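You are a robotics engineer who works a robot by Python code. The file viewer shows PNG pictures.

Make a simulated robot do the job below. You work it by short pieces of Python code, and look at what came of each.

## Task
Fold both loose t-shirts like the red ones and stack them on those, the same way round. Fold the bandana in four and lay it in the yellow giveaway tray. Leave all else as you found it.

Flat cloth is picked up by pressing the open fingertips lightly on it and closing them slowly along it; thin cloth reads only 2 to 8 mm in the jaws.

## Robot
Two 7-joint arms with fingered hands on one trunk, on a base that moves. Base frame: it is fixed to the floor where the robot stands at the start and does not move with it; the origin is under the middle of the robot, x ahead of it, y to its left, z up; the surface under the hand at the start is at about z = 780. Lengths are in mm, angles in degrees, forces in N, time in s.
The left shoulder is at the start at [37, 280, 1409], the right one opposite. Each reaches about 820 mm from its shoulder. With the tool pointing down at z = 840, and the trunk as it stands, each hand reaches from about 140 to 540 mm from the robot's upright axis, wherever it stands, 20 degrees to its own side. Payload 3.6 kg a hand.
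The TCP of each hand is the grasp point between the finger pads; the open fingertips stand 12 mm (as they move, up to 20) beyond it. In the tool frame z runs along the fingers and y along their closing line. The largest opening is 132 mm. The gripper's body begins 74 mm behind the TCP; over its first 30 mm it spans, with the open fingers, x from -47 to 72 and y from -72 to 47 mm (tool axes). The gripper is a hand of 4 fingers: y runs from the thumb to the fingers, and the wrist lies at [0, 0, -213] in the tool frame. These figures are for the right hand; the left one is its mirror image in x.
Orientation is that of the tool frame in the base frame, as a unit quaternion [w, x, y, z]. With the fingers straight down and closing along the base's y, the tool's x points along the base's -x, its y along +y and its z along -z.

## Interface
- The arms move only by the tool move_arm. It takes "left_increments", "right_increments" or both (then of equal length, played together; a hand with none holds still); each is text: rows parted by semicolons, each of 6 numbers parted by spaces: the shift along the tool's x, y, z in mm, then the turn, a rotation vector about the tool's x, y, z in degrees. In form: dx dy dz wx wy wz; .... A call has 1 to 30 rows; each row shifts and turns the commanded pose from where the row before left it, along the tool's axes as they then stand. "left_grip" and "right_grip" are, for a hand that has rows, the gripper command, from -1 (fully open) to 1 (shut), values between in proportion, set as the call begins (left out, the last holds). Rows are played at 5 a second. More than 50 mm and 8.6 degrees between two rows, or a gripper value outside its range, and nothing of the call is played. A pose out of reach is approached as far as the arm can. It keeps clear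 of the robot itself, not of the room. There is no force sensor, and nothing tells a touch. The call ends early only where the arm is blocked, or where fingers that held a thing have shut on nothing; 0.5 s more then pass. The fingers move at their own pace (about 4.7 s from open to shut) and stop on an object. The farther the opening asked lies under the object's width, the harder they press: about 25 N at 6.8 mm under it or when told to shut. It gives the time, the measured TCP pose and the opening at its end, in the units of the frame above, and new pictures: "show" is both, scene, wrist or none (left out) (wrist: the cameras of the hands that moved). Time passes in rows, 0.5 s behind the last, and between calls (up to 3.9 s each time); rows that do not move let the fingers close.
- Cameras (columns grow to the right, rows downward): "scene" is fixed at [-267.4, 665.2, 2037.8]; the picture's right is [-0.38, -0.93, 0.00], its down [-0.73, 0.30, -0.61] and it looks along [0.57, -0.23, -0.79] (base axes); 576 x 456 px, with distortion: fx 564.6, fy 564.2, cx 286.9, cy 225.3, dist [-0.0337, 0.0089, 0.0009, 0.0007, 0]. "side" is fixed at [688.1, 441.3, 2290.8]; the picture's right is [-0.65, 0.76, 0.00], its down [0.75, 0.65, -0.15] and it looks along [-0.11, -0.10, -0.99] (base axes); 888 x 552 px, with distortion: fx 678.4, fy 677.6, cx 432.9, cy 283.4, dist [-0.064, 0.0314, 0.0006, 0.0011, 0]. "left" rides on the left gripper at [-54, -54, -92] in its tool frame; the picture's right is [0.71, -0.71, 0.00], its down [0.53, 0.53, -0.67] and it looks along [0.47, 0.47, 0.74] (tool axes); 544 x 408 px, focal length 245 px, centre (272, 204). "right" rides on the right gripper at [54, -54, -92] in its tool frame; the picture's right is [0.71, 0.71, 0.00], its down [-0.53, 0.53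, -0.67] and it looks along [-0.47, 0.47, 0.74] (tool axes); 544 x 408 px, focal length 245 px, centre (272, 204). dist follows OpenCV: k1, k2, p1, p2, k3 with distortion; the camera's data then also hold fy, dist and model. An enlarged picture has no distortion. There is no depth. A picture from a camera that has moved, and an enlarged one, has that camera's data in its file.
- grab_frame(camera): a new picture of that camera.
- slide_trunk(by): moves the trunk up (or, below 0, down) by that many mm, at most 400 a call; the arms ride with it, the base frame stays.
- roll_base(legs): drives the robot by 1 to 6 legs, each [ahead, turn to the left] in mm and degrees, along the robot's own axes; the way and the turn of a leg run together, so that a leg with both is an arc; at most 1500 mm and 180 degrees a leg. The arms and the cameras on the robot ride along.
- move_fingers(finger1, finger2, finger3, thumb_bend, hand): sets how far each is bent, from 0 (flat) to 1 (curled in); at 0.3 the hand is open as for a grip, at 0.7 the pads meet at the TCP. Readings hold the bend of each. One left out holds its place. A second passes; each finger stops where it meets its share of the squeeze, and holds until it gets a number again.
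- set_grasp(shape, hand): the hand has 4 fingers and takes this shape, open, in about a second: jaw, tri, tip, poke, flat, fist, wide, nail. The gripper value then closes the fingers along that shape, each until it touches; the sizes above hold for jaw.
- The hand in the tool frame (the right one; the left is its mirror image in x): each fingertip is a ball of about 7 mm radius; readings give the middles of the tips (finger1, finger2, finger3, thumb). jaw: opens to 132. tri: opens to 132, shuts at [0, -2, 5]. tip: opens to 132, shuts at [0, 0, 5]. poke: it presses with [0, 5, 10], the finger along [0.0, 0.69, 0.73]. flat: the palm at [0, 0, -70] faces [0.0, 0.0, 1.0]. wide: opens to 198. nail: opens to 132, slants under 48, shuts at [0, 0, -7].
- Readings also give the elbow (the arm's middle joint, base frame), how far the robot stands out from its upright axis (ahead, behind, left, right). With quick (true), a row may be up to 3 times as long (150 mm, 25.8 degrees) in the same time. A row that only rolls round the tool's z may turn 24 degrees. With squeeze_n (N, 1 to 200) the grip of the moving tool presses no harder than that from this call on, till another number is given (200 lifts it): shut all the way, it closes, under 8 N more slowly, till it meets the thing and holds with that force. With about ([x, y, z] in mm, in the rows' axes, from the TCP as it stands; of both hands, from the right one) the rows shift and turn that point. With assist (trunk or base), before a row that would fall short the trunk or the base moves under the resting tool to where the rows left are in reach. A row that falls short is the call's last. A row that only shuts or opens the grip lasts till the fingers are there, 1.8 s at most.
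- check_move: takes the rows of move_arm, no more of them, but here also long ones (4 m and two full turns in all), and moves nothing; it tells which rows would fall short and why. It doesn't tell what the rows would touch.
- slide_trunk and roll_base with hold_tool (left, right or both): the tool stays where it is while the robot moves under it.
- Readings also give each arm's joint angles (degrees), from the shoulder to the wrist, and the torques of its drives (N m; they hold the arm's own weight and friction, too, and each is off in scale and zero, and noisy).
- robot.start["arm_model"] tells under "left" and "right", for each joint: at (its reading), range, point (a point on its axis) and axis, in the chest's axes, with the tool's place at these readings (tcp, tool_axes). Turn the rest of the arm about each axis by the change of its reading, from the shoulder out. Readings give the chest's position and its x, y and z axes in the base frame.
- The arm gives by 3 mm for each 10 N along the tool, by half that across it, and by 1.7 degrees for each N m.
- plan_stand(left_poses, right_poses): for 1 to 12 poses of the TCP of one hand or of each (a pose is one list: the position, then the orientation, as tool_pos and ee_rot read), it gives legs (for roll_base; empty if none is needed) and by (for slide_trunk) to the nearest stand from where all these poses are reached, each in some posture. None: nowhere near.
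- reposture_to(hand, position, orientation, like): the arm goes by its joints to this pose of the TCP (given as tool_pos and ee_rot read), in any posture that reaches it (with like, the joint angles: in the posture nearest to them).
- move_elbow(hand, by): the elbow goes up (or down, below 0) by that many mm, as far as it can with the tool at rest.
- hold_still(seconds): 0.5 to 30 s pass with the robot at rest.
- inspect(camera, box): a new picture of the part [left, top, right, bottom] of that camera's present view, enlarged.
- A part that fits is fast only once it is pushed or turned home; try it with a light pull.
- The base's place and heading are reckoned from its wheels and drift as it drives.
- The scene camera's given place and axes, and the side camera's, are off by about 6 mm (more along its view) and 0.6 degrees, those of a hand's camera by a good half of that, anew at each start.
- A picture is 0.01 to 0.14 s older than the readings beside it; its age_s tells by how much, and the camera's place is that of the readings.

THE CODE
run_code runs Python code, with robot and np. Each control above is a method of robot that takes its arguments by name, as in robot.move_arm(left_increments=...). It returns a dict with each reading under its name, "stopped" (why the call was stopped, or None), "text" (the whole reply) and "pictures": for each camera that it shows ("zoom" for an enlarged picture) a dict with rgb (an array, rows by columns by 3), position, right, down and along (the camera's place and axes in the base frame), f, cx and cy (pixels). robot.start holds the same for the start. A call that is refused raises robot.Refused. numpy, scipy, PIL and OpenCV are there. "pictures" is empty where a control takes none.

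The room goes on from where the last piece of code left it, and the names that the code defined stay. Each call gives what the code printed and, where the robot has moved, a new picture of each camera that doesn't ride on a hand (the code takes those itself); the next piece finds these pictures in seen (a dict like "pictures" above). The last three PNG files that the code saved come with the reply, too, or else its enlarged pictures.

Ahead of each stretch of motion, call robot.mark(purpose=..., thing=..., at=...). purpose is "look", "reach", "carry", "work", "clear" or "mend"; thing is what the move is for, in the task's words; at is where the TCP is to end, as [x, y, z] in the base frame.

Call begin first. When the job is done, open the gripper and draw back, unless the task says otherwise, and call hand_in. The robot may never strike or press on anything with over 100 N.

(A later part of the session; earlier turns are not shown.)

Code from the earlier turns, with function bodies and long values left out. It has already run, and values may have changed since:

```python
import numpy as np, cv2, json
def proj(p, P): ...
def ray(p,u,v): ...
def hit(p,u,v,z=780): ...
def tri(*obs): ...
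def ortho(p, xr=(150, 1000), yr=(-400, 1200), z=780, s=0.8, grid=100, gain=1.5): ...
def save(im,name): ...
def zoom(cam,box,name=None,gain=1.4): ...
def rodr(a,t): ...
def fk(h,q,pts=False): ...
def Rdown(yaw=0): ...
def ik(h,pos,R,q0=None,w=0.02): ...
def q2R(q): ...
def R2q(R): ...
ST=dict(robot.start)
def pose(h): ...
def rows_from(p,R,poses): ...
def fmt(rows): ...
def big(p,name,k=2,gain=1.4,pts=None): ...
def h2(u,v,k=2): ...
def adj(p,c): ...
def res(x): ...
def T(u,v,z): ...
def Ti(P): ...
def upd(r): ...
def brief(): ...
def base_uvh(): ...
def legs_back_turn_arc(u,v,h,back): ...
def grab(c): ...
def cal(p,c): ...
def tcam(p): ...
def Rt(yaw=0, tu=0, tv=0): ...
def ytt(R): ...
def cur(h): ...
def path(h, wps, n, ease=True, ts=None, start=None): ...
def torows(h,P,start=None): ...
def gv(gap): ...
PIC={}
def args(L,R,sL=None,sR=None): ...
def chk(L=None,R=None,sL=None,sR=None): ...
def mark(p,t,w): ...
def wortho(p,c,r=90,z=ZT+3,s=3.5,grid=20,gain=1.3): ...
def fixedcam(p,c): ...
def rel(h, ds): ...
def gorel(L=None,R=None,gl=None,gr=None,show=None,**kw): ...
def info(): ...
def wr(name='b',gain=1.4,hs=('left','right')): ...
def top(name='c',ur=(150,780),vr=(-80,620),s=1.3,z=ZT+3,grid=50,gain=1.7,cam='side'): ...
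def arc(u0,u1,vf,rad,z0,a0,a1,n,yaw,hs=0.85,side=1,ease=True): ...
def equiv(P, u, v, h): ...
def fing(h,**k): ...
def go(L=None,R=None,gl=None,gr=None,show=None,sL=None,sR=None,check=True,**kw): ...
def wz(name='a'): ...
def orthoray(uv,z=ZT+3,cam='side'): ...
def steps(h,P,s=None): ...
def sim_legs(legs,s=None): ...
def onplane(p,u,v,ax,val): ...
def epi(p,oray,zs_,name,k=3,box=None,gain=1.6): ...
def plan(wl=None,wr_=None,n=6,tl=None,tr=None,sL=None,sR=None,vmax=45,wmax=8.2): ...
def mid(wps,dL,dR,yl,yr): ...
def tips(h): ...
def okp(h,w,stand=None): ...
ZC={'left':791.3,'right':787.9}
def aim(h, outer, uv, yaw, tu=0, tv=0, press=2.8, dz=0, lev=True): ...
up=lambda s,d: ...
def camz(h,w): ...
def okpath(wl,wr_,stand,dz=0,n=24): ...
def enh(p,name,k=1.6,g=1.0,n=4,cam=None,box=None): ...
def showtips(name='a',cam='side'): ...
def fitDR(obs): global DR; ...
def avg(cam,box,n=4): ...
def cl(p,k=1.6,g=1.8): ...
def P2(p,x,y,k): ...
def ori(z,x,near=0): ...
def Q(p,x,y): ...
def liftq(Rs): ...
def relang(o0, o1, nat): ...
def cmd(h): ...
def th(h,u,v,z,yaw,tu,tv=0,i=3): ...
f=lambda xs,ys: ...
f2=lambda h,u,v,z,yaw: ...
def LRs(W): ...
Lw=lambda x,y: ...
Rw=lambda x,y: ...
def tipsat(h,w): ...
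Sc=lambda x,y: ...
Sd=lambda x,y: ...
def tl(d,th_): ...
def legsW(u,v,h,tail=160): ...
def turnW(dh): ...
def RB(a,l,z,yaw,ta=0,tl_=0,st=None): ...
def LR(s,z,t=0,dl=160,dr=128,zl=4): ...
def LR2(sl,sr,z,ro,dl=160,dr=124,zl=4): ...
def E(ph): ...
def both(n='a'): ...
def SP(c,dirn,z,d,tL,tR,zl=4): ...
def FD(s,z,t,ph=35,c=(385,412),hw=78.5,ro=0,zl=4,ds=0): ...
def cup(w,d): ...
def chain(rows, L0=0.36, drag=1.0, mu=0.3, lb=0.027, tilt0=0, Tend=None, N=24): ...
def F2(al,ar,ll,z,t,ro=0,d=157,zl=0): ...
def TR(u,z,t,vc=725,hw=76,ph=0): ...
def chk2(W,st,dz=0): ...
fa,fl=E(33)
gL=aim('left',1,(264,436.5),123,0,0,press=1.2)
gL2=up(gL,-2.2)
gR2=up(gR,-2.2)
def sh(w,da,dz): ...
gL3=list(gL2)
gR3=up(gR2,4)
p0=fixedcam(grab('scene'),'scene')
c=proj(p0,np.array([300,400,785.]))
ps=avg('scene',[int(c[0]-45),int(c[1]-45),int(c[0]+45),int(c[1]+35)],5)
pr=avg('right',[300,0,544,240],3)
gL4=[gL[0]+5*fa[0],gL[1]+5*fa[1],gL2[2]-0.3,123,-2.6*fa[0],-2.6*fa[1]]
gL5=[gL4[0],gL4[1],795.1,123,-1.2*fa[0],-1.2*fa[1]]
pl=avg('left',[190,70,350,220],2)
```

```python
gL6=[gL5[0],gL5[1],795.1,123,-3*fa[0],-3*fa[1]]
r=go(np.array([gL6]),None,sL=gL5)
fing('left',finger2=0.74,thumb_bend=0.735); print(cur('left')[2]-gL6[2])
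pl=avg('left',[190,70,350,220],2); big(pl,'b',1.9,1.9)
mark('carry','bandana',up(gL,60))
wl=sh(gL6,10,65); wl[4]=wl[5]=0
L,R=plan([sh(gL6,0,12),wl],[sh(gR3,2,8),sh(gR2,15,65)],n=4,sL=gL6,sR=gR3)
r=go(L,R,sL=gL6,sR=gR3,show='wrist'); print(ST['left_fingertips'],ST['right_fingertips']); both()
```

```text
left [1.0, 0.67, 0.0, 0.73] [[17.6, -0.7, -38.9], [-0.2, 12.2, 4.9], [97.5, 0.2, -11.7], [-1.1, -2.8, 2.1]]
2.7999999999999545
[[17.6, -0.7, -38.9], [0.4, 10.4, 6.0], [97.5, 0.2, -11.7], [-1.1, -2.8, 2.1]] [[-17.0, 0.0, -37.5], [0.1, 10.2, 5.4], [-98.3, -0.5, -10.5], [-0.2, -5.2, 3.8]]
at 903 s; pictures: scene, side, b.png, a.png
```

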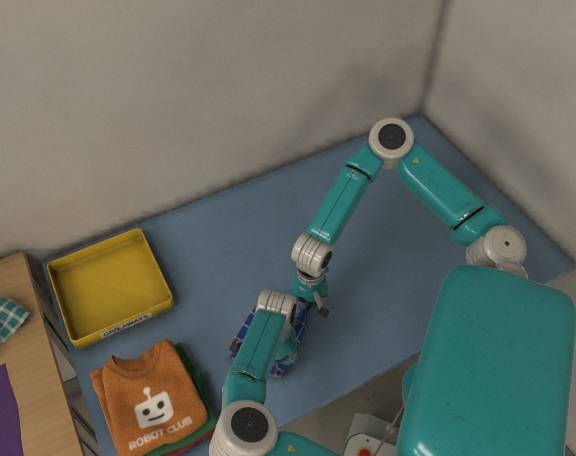

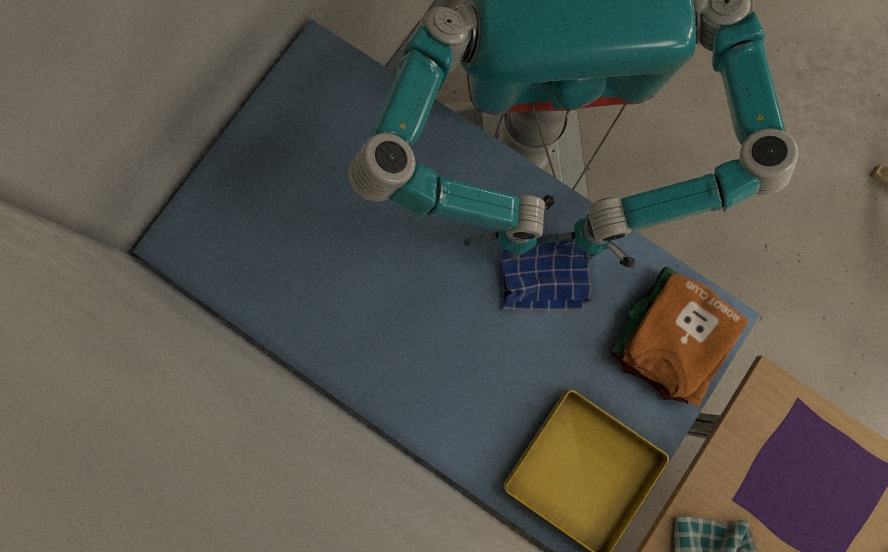

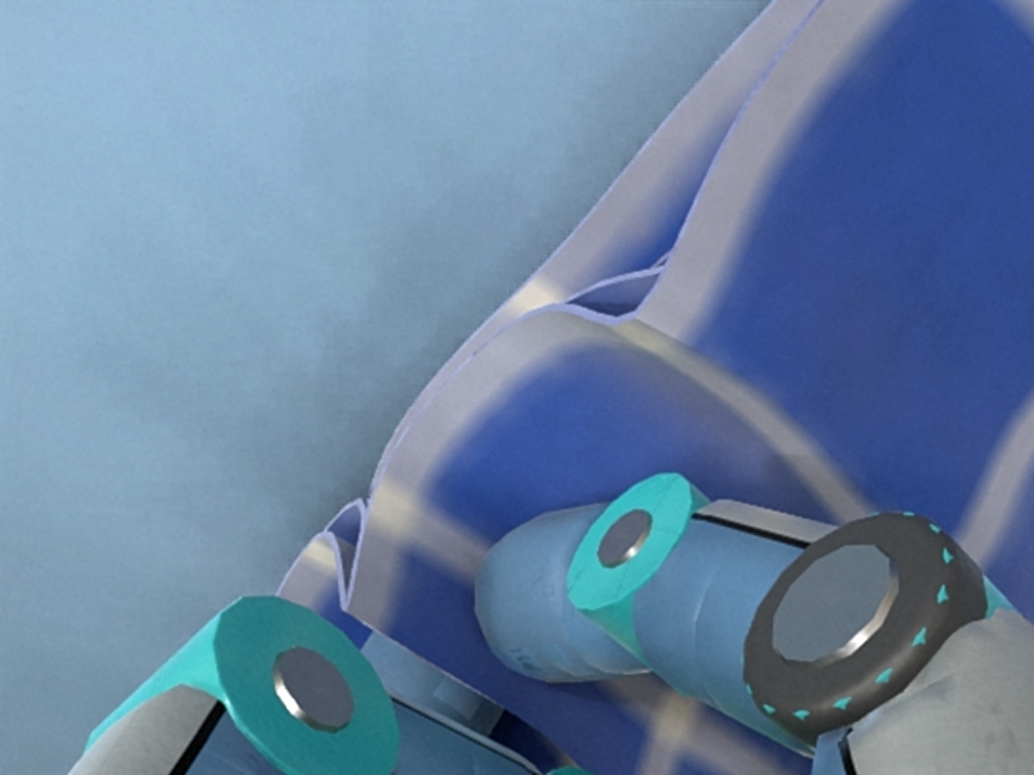

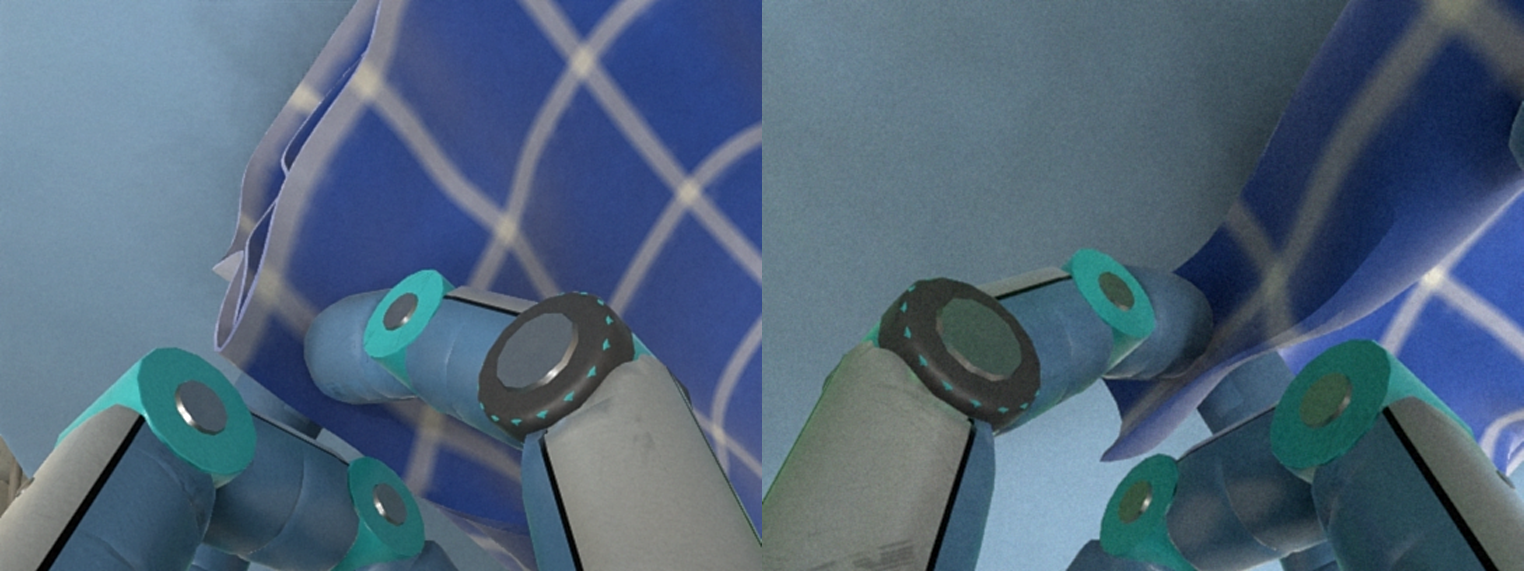

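```python
p0=fixedcam(grab('side'),'side'); c=proj(p0,np.array([390,410,800.]))
pd=avg('side',[int(c[0]-62),int(c[1]-45),int(c[0]+62),int(c[1]+42)],6); big(pd,'a',1.4,2.6)
p0=fixedcam(grab('scene'),'scene'); c=proj(p0,np.array([340,380,815.]))
ps=avg('scene',[int(c[0]-40),int(c[1]-50),int(c[0]+40),int(c[1]+50)],6); big(ps,'b',1.6,2.1)
pl=avg('left',[200,0,544,320],3); big(pl,'c',1.9,1.8)
```

```text
at 903 s; pictures: a.png, b.png, c.png
```

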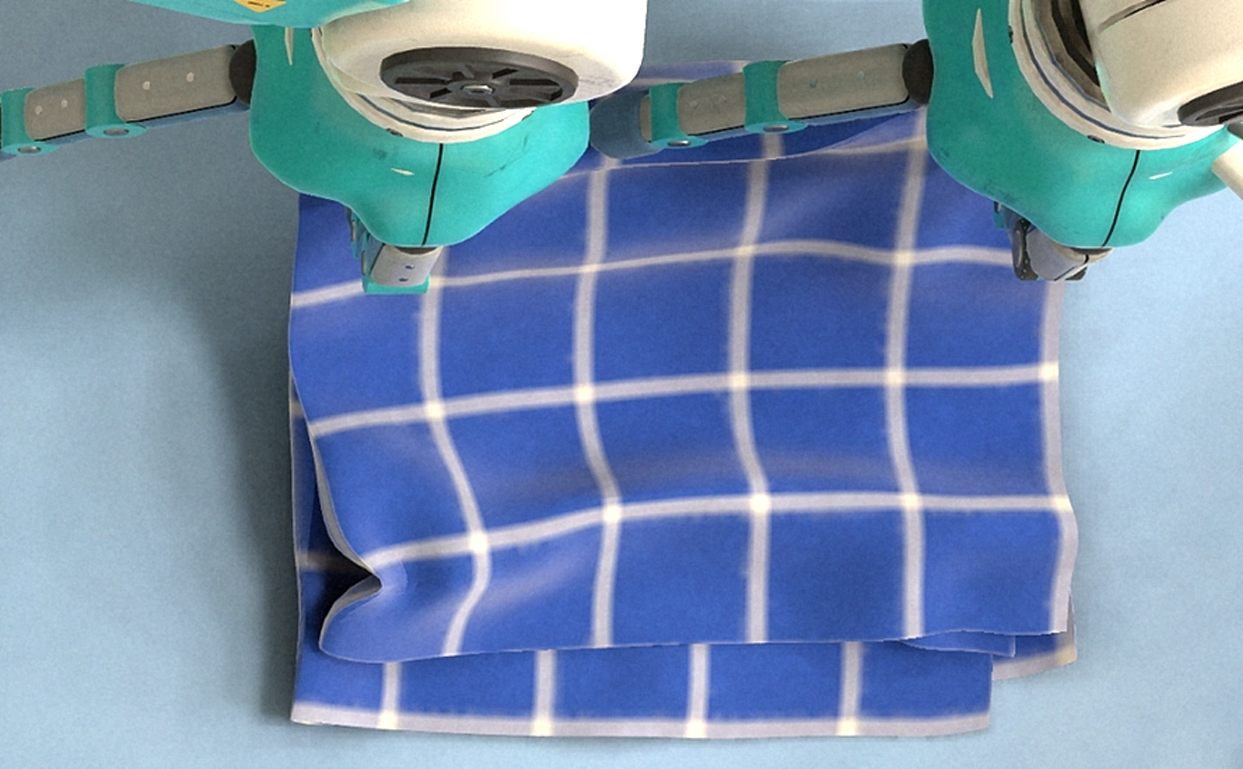

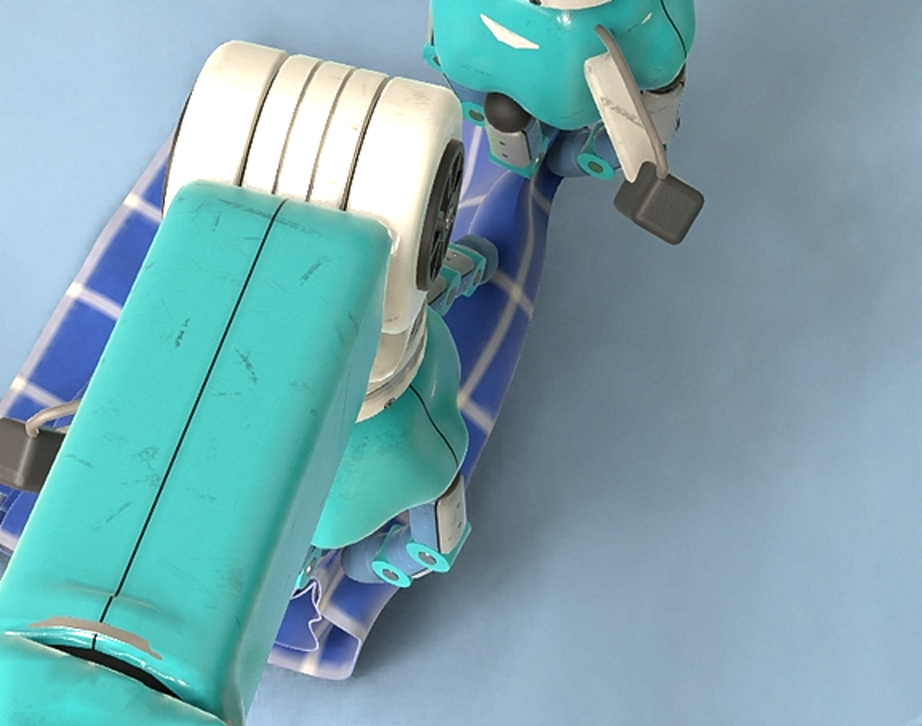

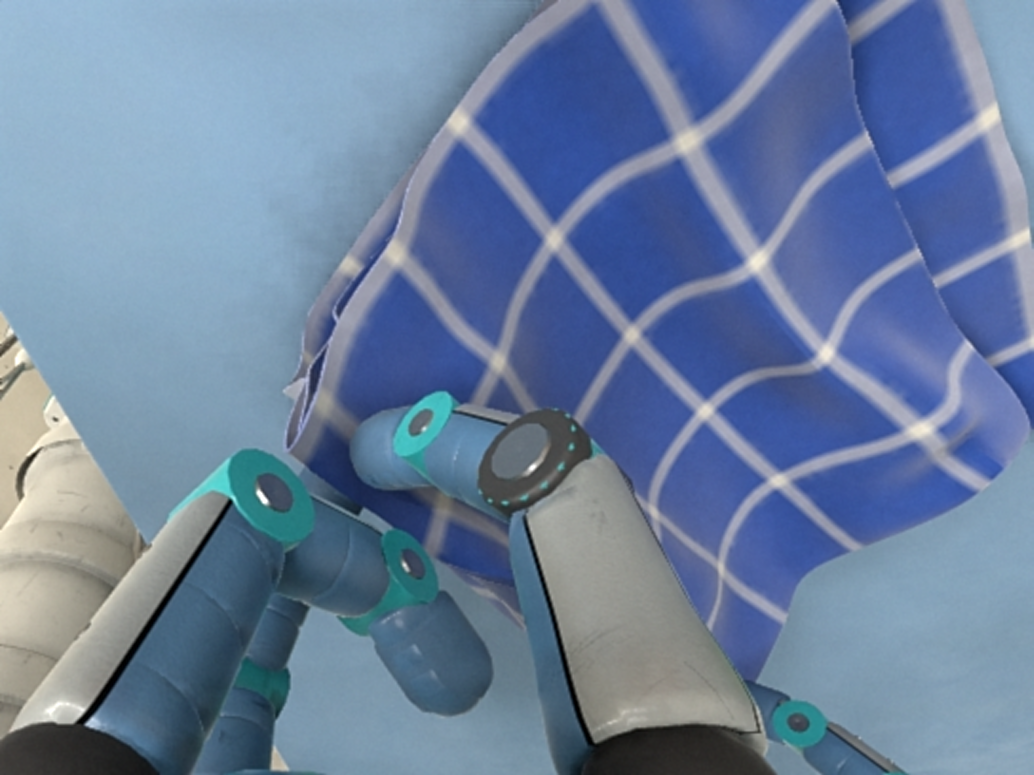

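```python
a=list(cur('left')); b=list(cur('right'))
def mk(p,da,z,yaw,t): return [p[0]+da*fa[0],p[1]+da*fa[1],z,yaw,t*fa[0],t*fa[1]]
hL=mk(a,14,796.3,123,-2.5); hR=mk(b,14,791.3,-57,2.5)
L,R=plan([mk(a,-6,818,123,-2),mk(a,4,802,123,-2.5),hL],[mk(b,-6,812,-57,0),mk(b,4,797,-57,2),hR],n=6)
mark('mend','bandana',hL)
r=go(L,R,show='wrist'); print(cur('left')[2]-hL[2],cur('right')[2]-hR[2],tips('left')[[1,3]].round(1),tips('right')[[1,3]].round(1))
both()
p0=fixedcam(grab('scene'),'scene'); c=proj(p0,np.array([340,380,800.]))
ps=avg('scene',[int(c[0]-40),int(c[1]-50),int(c[0]+40),int(c[1]+50)],4); big(ps,'b',1.6,2.1)
```

```text
3.0 3.1000000000000227 [[299.2 455.8 793.4]
 [309.9 465.  797.1]] [[404.4 338.6 789. ]
 [392.7 330.1 791.7]]
at 904 s; pictures: scene, side, a.png, b.png
```

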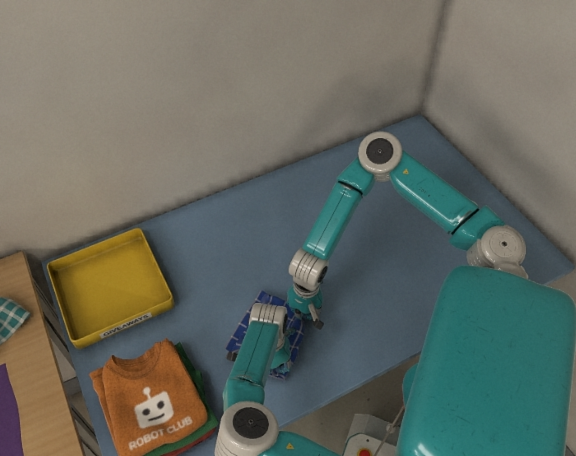

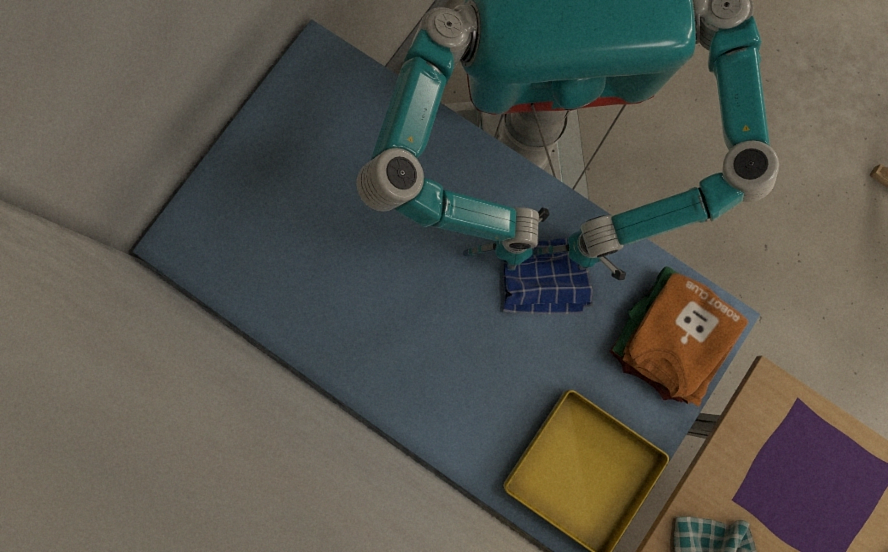

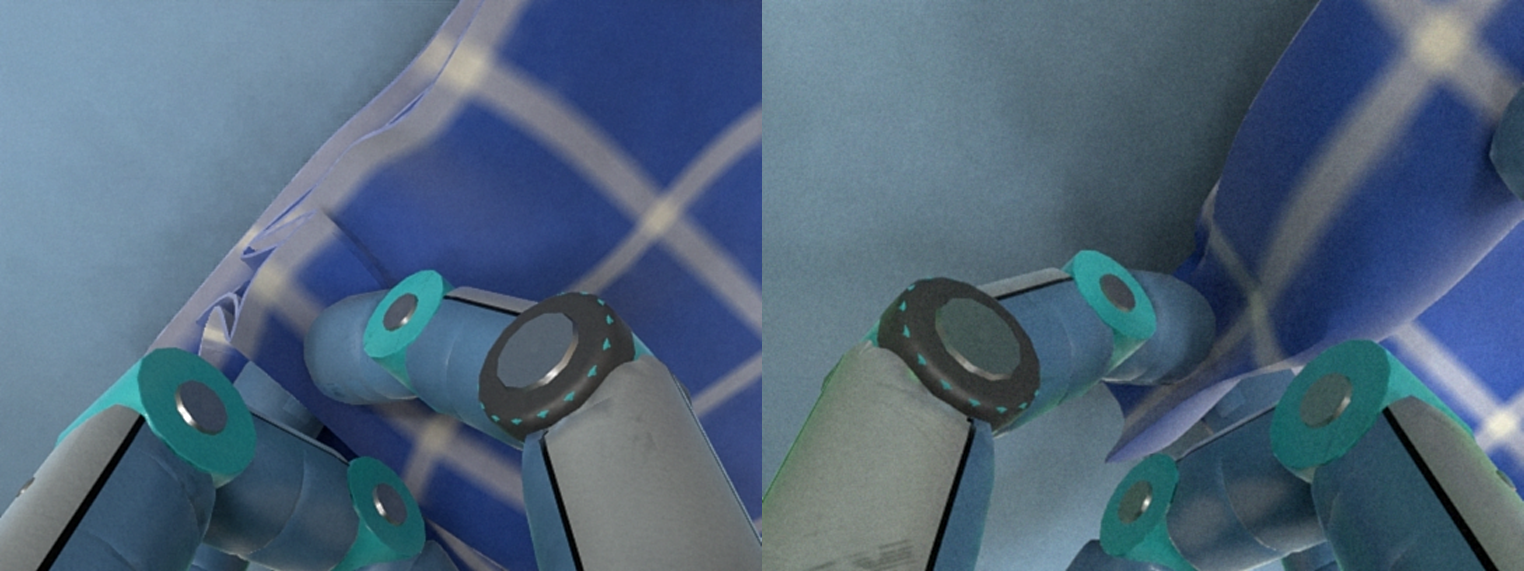

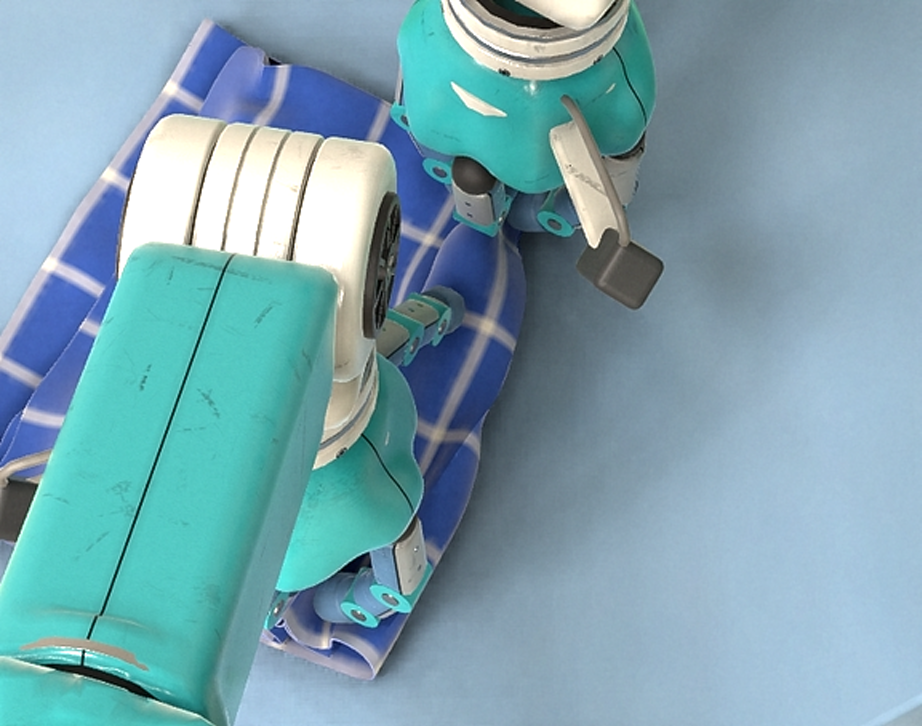

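```python
hL2=up(hL,0.9); hR2=up(hR,1.2)
r=go(np.array([hL2]),np.array([hR2]),sL=hL,sR=hR)
fing('left',finger2=0.655,thumb_bend=0.54); fing('right',finger2=0.545,thumb_bend=0.67)
print(cur('left')[2]-hL2[2],cur('right')[2]-hR2[2],tips('left')[[1,3]].round(1),tips('right')[[1,3]].round(1))
both()
p0=fixedcam(grab('scene'),'scene'); c=proj(p0,np.array([340,380,800.]))
ps=avg('scene',[int(c[0]-40),int(c[1]-50),int(c[0]+40),int(c[1]+50)],4); big(ps,'b',1.6,2.1)
im=top('c',ur=(230,560),vr=(250,580),s=2.6,grid=50)
```

```text
left [1.0, 0.65, 0.0, 0.54] [[17.6, -0.7, -38.9], [0.0, 15.1, 4.8], [97.5, 0.2, -11.7], [0.2, -25.0, 1.5]]
right [1.0, 0.55, 0.01, 0.7] [[-17.0, 0.0, -37.5], [0.1, 30.8, 4.7], [-98.3, -0.5, -10.5], [0.5, -9.1, 2.8]]
2.400000000000091 -0.39999999999997726 [[296.3 454.7 795.2]
 [333.1 479.1 795.2]] [[423.7 349.8 788.8]
 [389.9 328.5 788.9]]
at 908 s; pictures: scene, side, a.png, b.png, c.png
```

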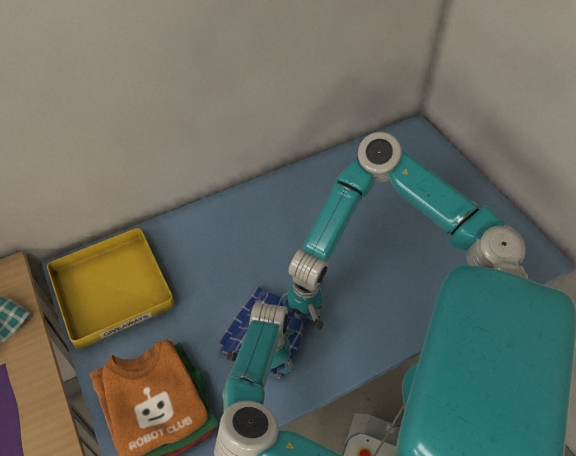

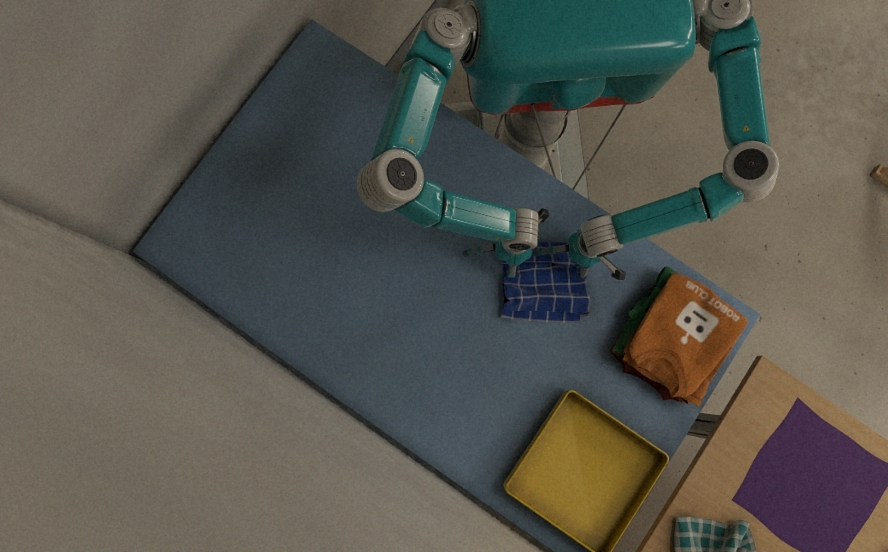

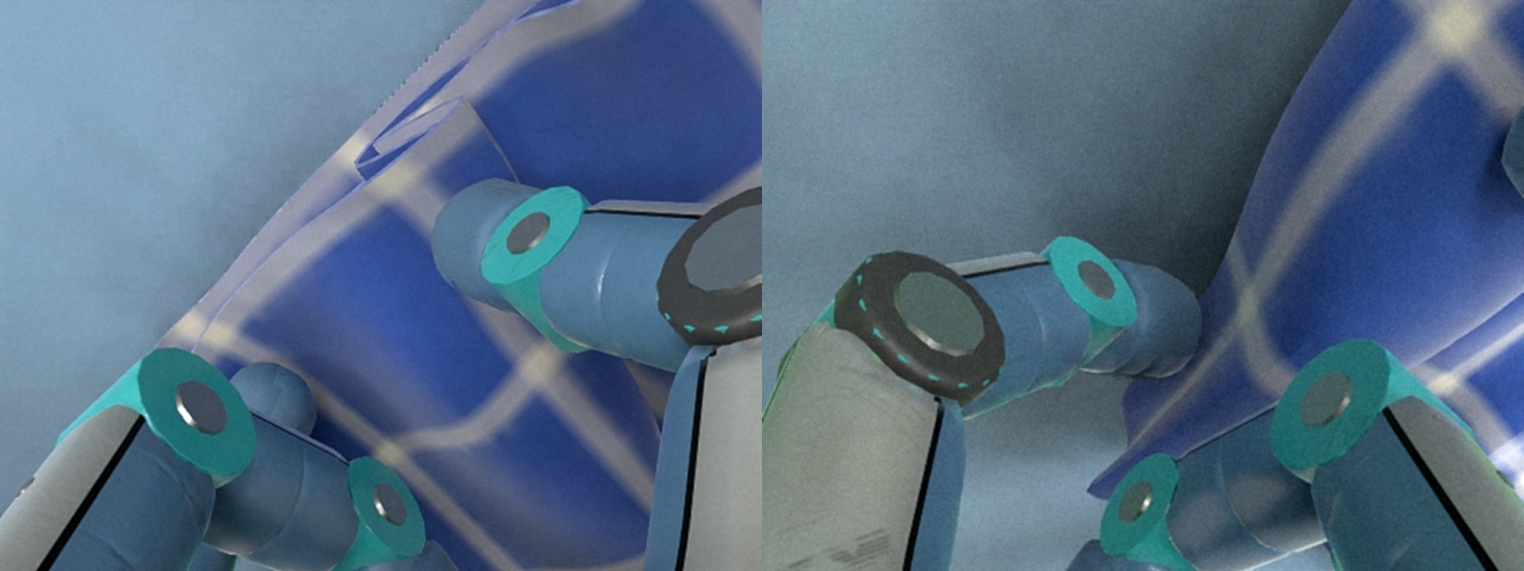

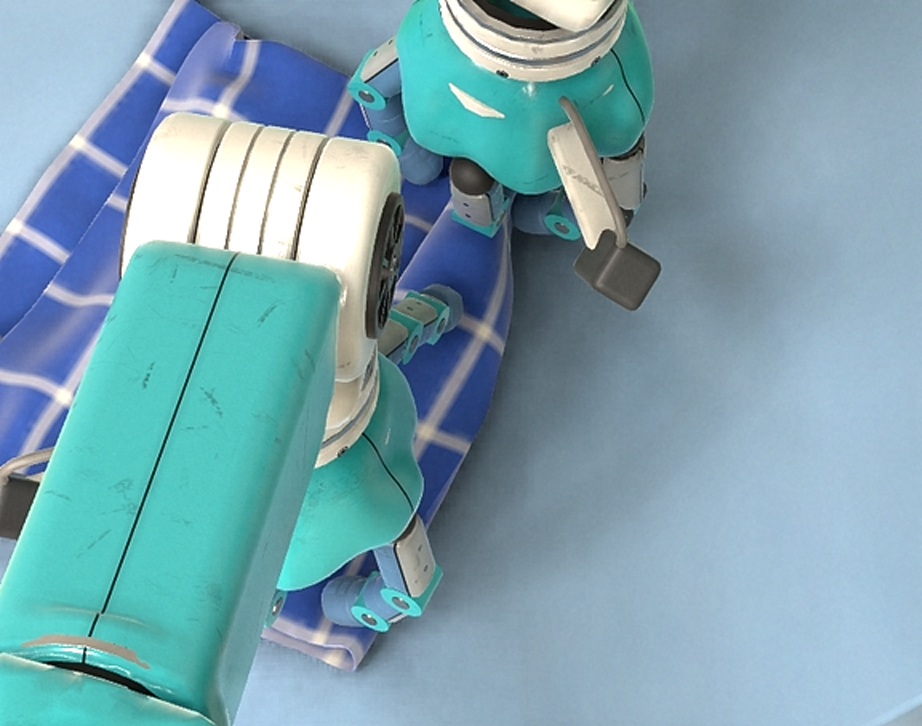

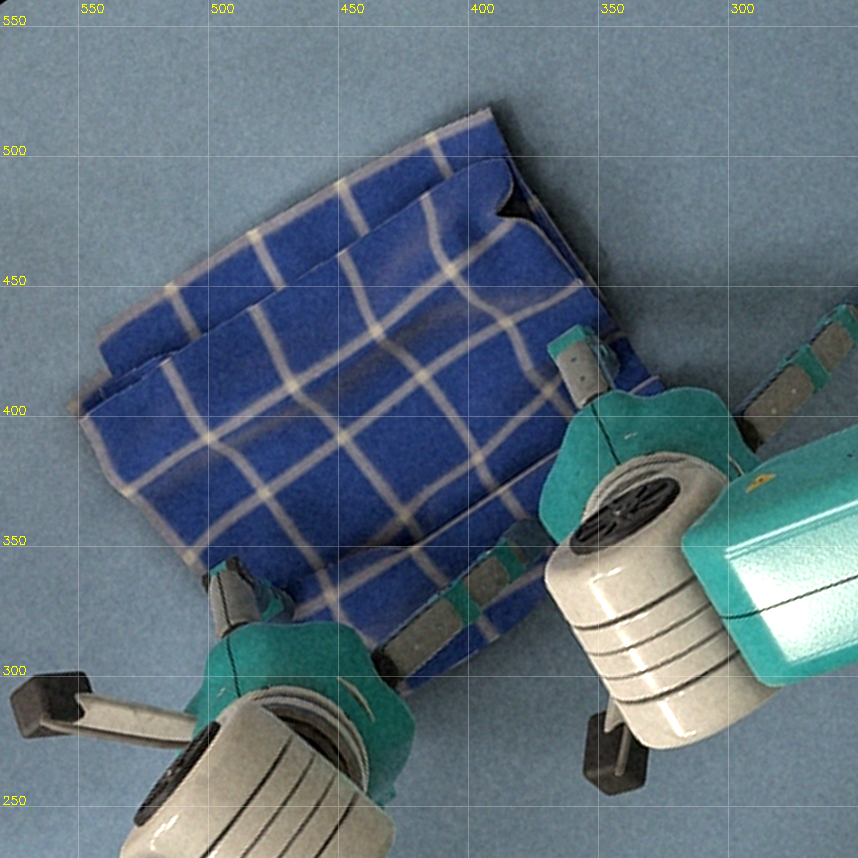

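```python
import inspect as _i
print(hL2,hR2)
print(cur('left'),cur('right'))
print(np.round(tips('left'),1));print(np.round(tips('right'),1))
both()
```

```text
[np.float64(308.6436413653918), np.float64(464.1317941032516), 797.1999999999999, 123, np.float64(-2.0966764198635603), np.float64(-1.3615975875375677)] [np.float64(398.015462866087), np.float64(332.98711246633627), 792.5, -57, np.float64(2.0966764198635603), np.float64(1.3615975875375677)]
[309.08 462.97 799.6  122.92  -1.26  -0.98] [397.75 332.9  792.1  -57.08   1.94   1.64]
[[320.1 449.2 838.5]
 [296.3 454.7 795.2]
 [362.2 381.2 811.5]
 [333.1 479.1 795.2]]
[[405.7 317.6 829.5]
 [423.7 349.8 788.8]
 [450.4 249.8 802. ]
 [389.9 328.5 788.9]]
at 908 s; pictures: a.png
```

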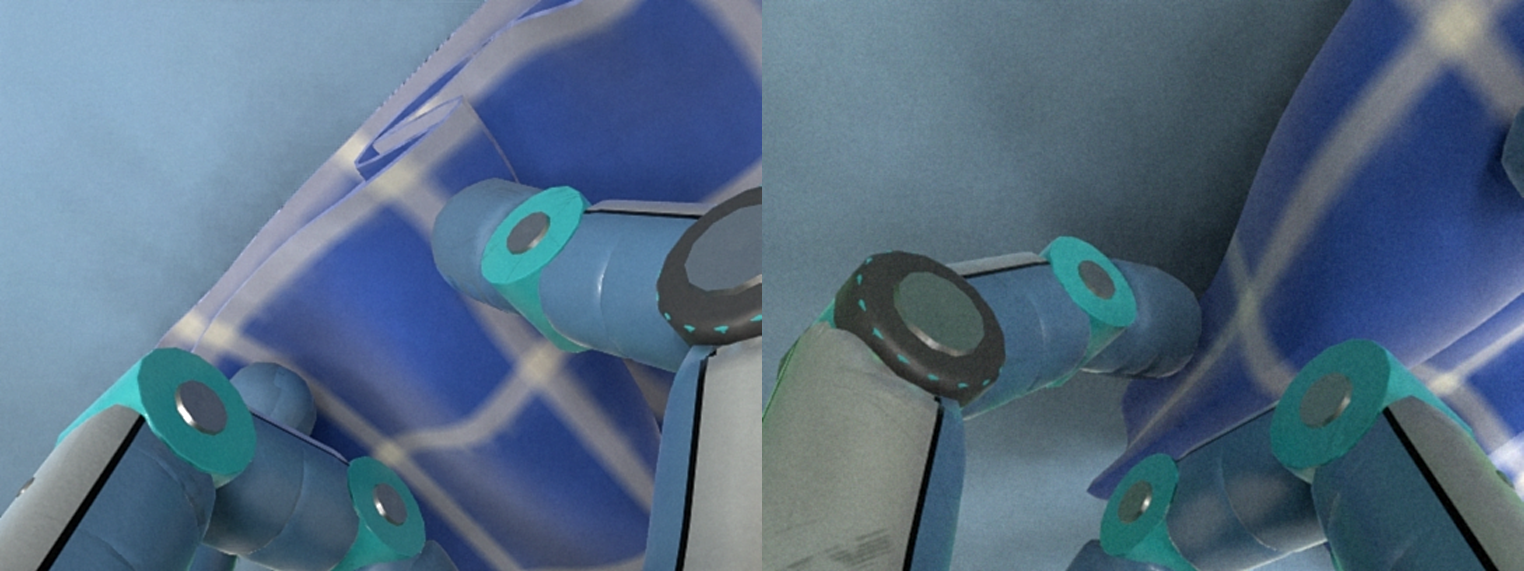

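```python
top('a',ur=(220,600),vr=(240,620),s=2.2)
PIC['left']=grab('left');PIC['right']=grab('right'); wr('b')
p=grab('scene'); save(cv2.resize(np.clip(p['rgb']*1.3,0,255).astype(np.uint8),None,fx=2,fy=2,interpolation=cv2.INTER_CUBIC),'c')
print(ST['left_bend'],ST['right_bend'],ST['left_fingertips'],ST['right_fingertips'],ZC)
```

```text
[1.0, 0.65, 0.0, 0.55] [1.0, 0.55, 0.01, 0.7] [[17.6, -0.7, -38.9], [0.0, 15.1, 4.8], [97.5, 0.2, -11.7], [-0.5, -29.1, 3.6]] [[-17.0, 0.0, -37.5], [0.1, 30.8, 4.7], [-98.3, -0.5, -10.5], [0.5, -9.1, 2.8]] {'left': 793.8, 'right': 787.9}
at 908 s; pictures: a.png, b.png, c.png
```

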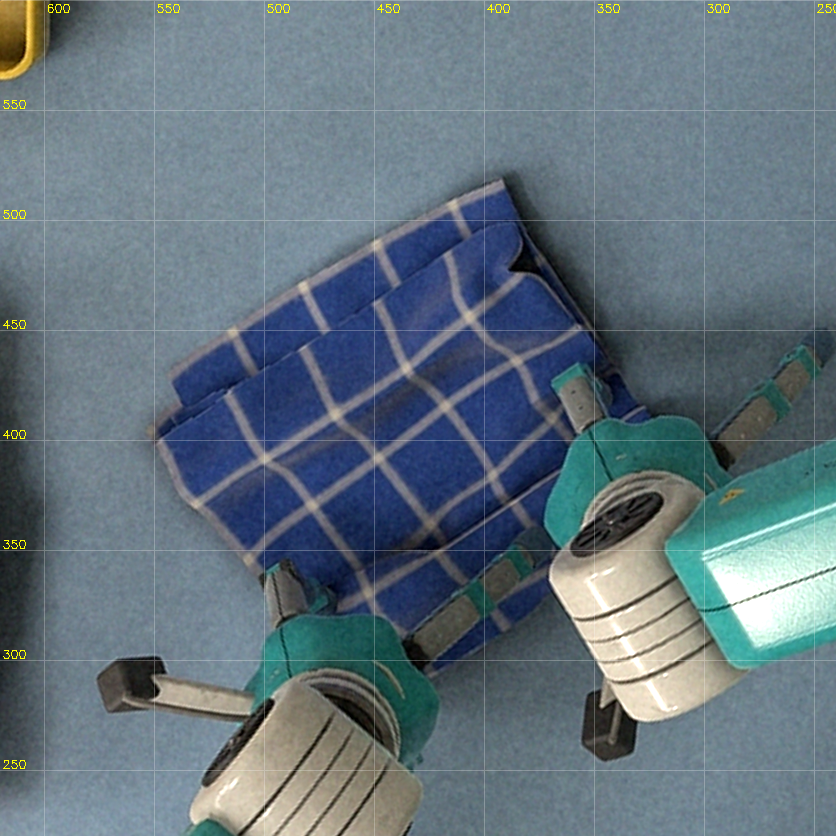

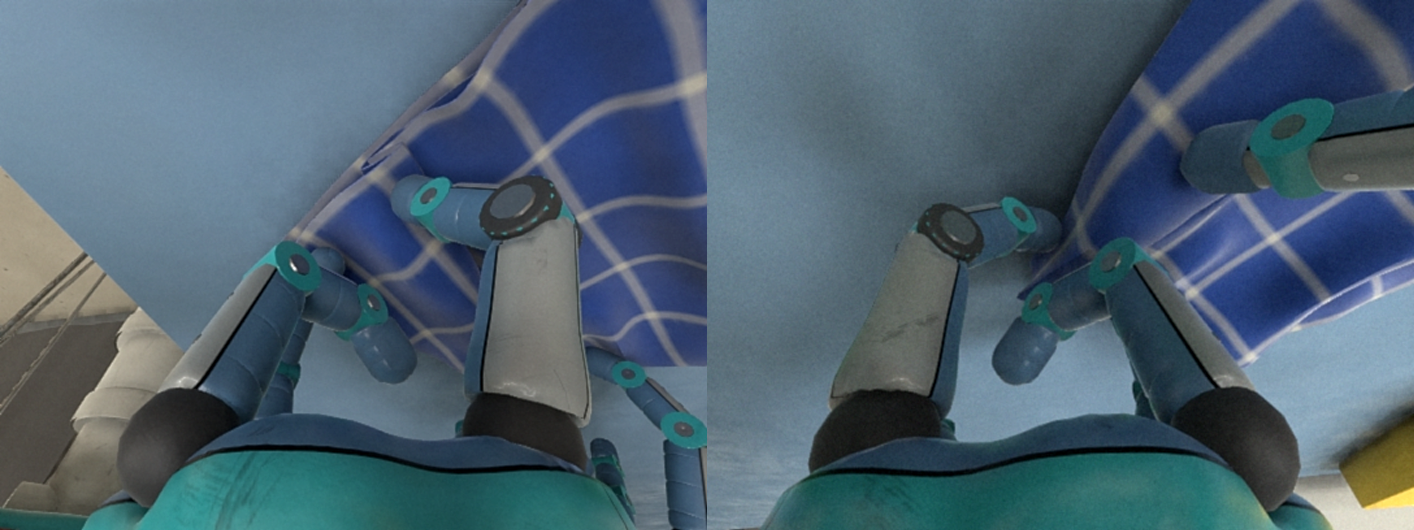

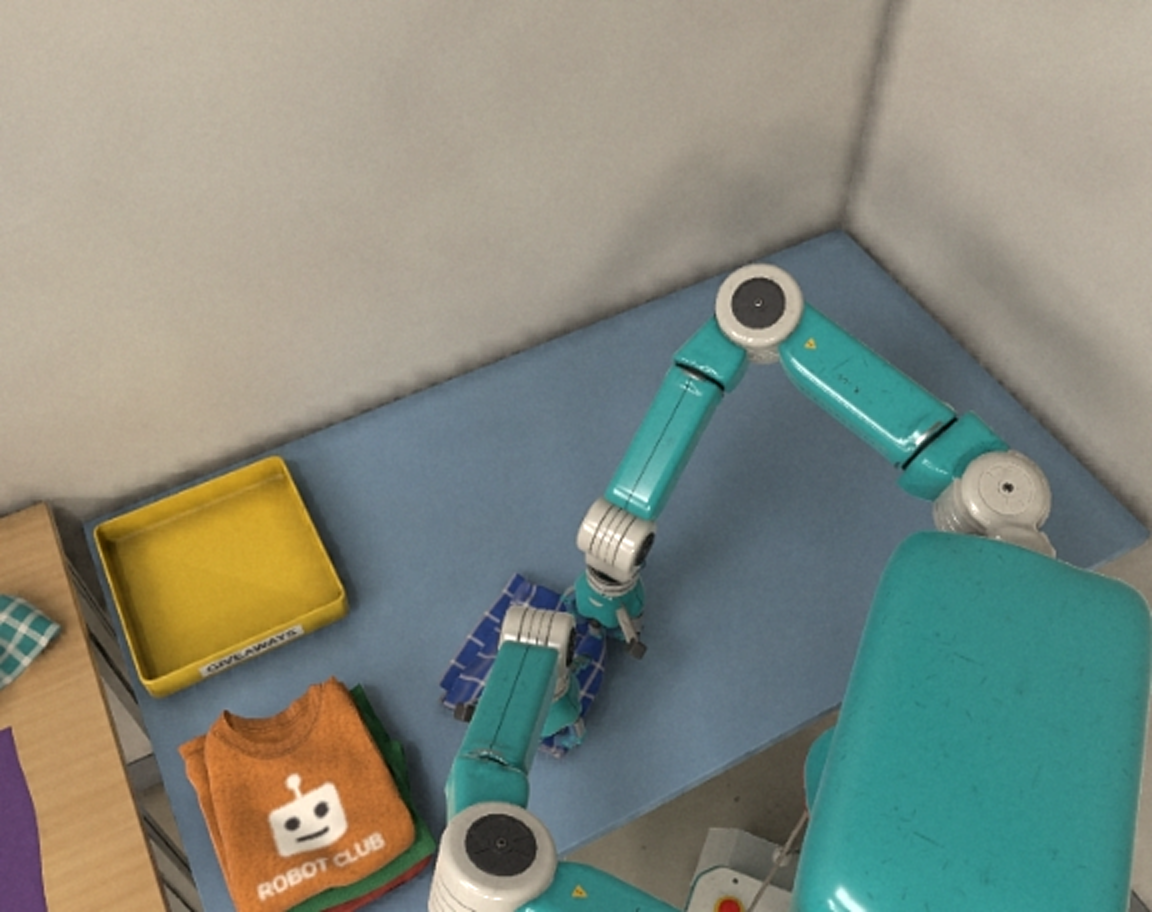

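```python
ims=[]
for h in('left','right'):
    t=tips(h); c=(t[1]+t[3])/2
    p=robot.inspect(camera=h,box=[130,60,420,330])['pictures']['zoom']
    z=t[1][2]-7
    im=wortho(p,c[:2],r=60,z=z,s=6,grid=20,gain=1.6)
    im=np.ascontiguousarray(im)
    for k in(1,3):
        x=int((c[1]+60-t[k][1])*6); y=int((c[0]+60-t[k][0])*6); cv2.circle(im,(x,y),42,(255,0,0),1)
    ims.append(im)
save(np.hstack(ims),'a')
```

```text
at 908 s; pictures: a.png
```

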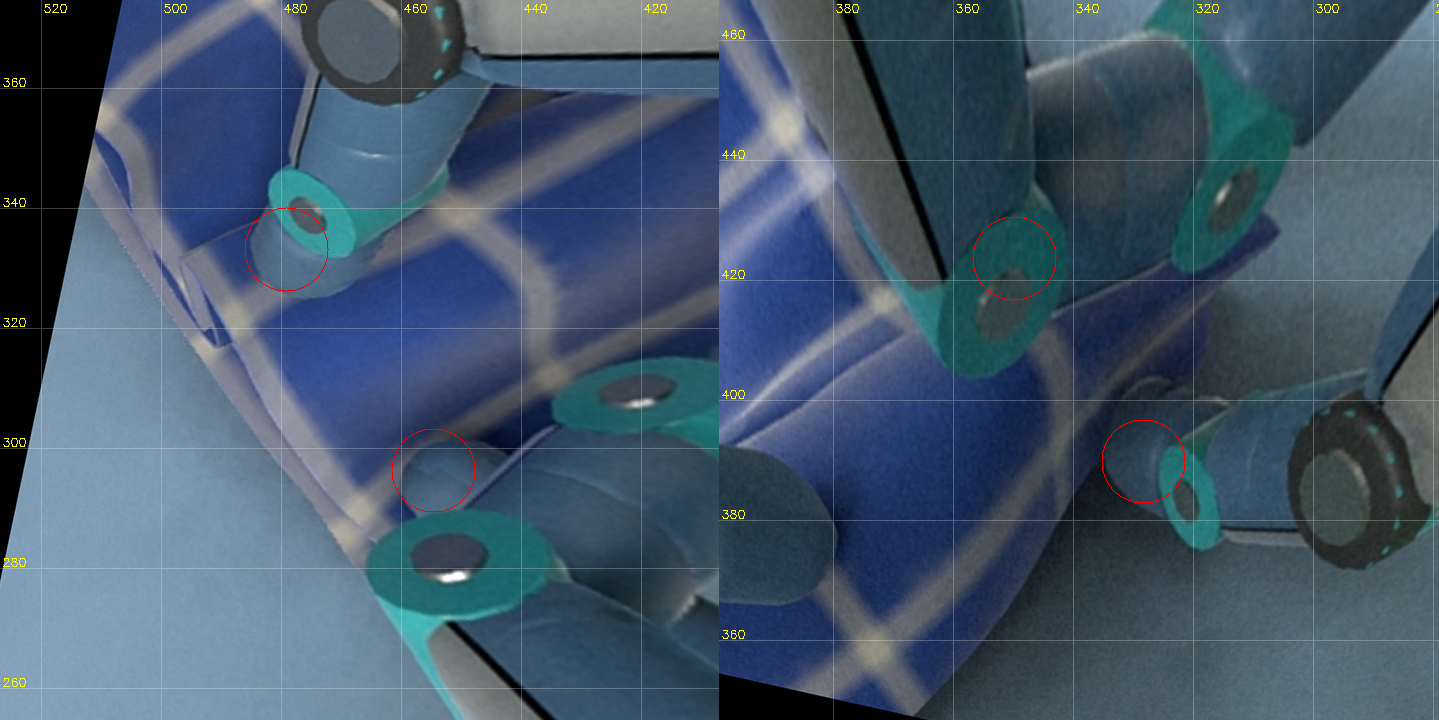

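```python
wl=mk(np.array(hL2[:2])-6*fl,-12,818,123,-3); wr_=mk(np.array(hR2[:2])+4*fl,6,815,-57,-3)
mark('mend','bandana',wl)
L,R=plan([up(hL2,12),wl],[up(hR2,12),wr_],4,sL=hL2,sR=hR2); go(L,R,sL=hL2,sR=hR2); hL3,hR3=wl,wr_
fing('left',finger2=0.57,thumb_bend=0.66); fing('right',finger2=0.66,thumb_bend=0.57)
def look2(r=70,s=5.2,name='a',zs={'left':787,'right':783}):
    ims=[]
    for h in('left','right'):
        t=tips(h); c=(t[1]+t[3])/2
        p=robot.inspect(camera=h,box=[100,40,450,340])['pictures']['zoom']
        im=np.ascontiguousarray(wortho(p,c[:2],r=r,z=zs[h],s=s,grid=20,gain=1.7))
        for k in(1,3):
            x=int((c[1]+r-t[k][1])*s); y=int((c[0]+r-t[k][0])*s); cv2.circle(im,(x,y),int(7*s),(255,0,0),1)
        ims.append(im)
    save(np.hstack(ims),name)
look2(); both('b')
print(np.round(tips('left'),1));print(np.round(tips('right'),1))
```

```text
left [1.0, 0.56, 0.0, 0.7] [[17.6, -0.7, -38.9], [0.5, 29.8, 5.2], [97.5, 0.2, -11.7], [0.6, -13.2, 4.9]]
right [1.0, 0.66, 0.01, 0.56] [[-17.0, 0.0, -37.5], [0.2, 13.8, 4.7], [-98.3, -0.5, -10.5], [-0.2, -30.6, 4.3]]
[[313.1 438.9 856.4]
 [276.3 435.8 813.9]
 [354.6 370.8 828.8]
 [309.1 457.1 815.7]]
[[411.6 326.7 852.2]
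 [412.1 347.6 809.5]
 [454.1 257.4 825.2]
 [375.1 323.2 812. ]]
at 912 s; pictures: scene, side, a.png, b.png
```

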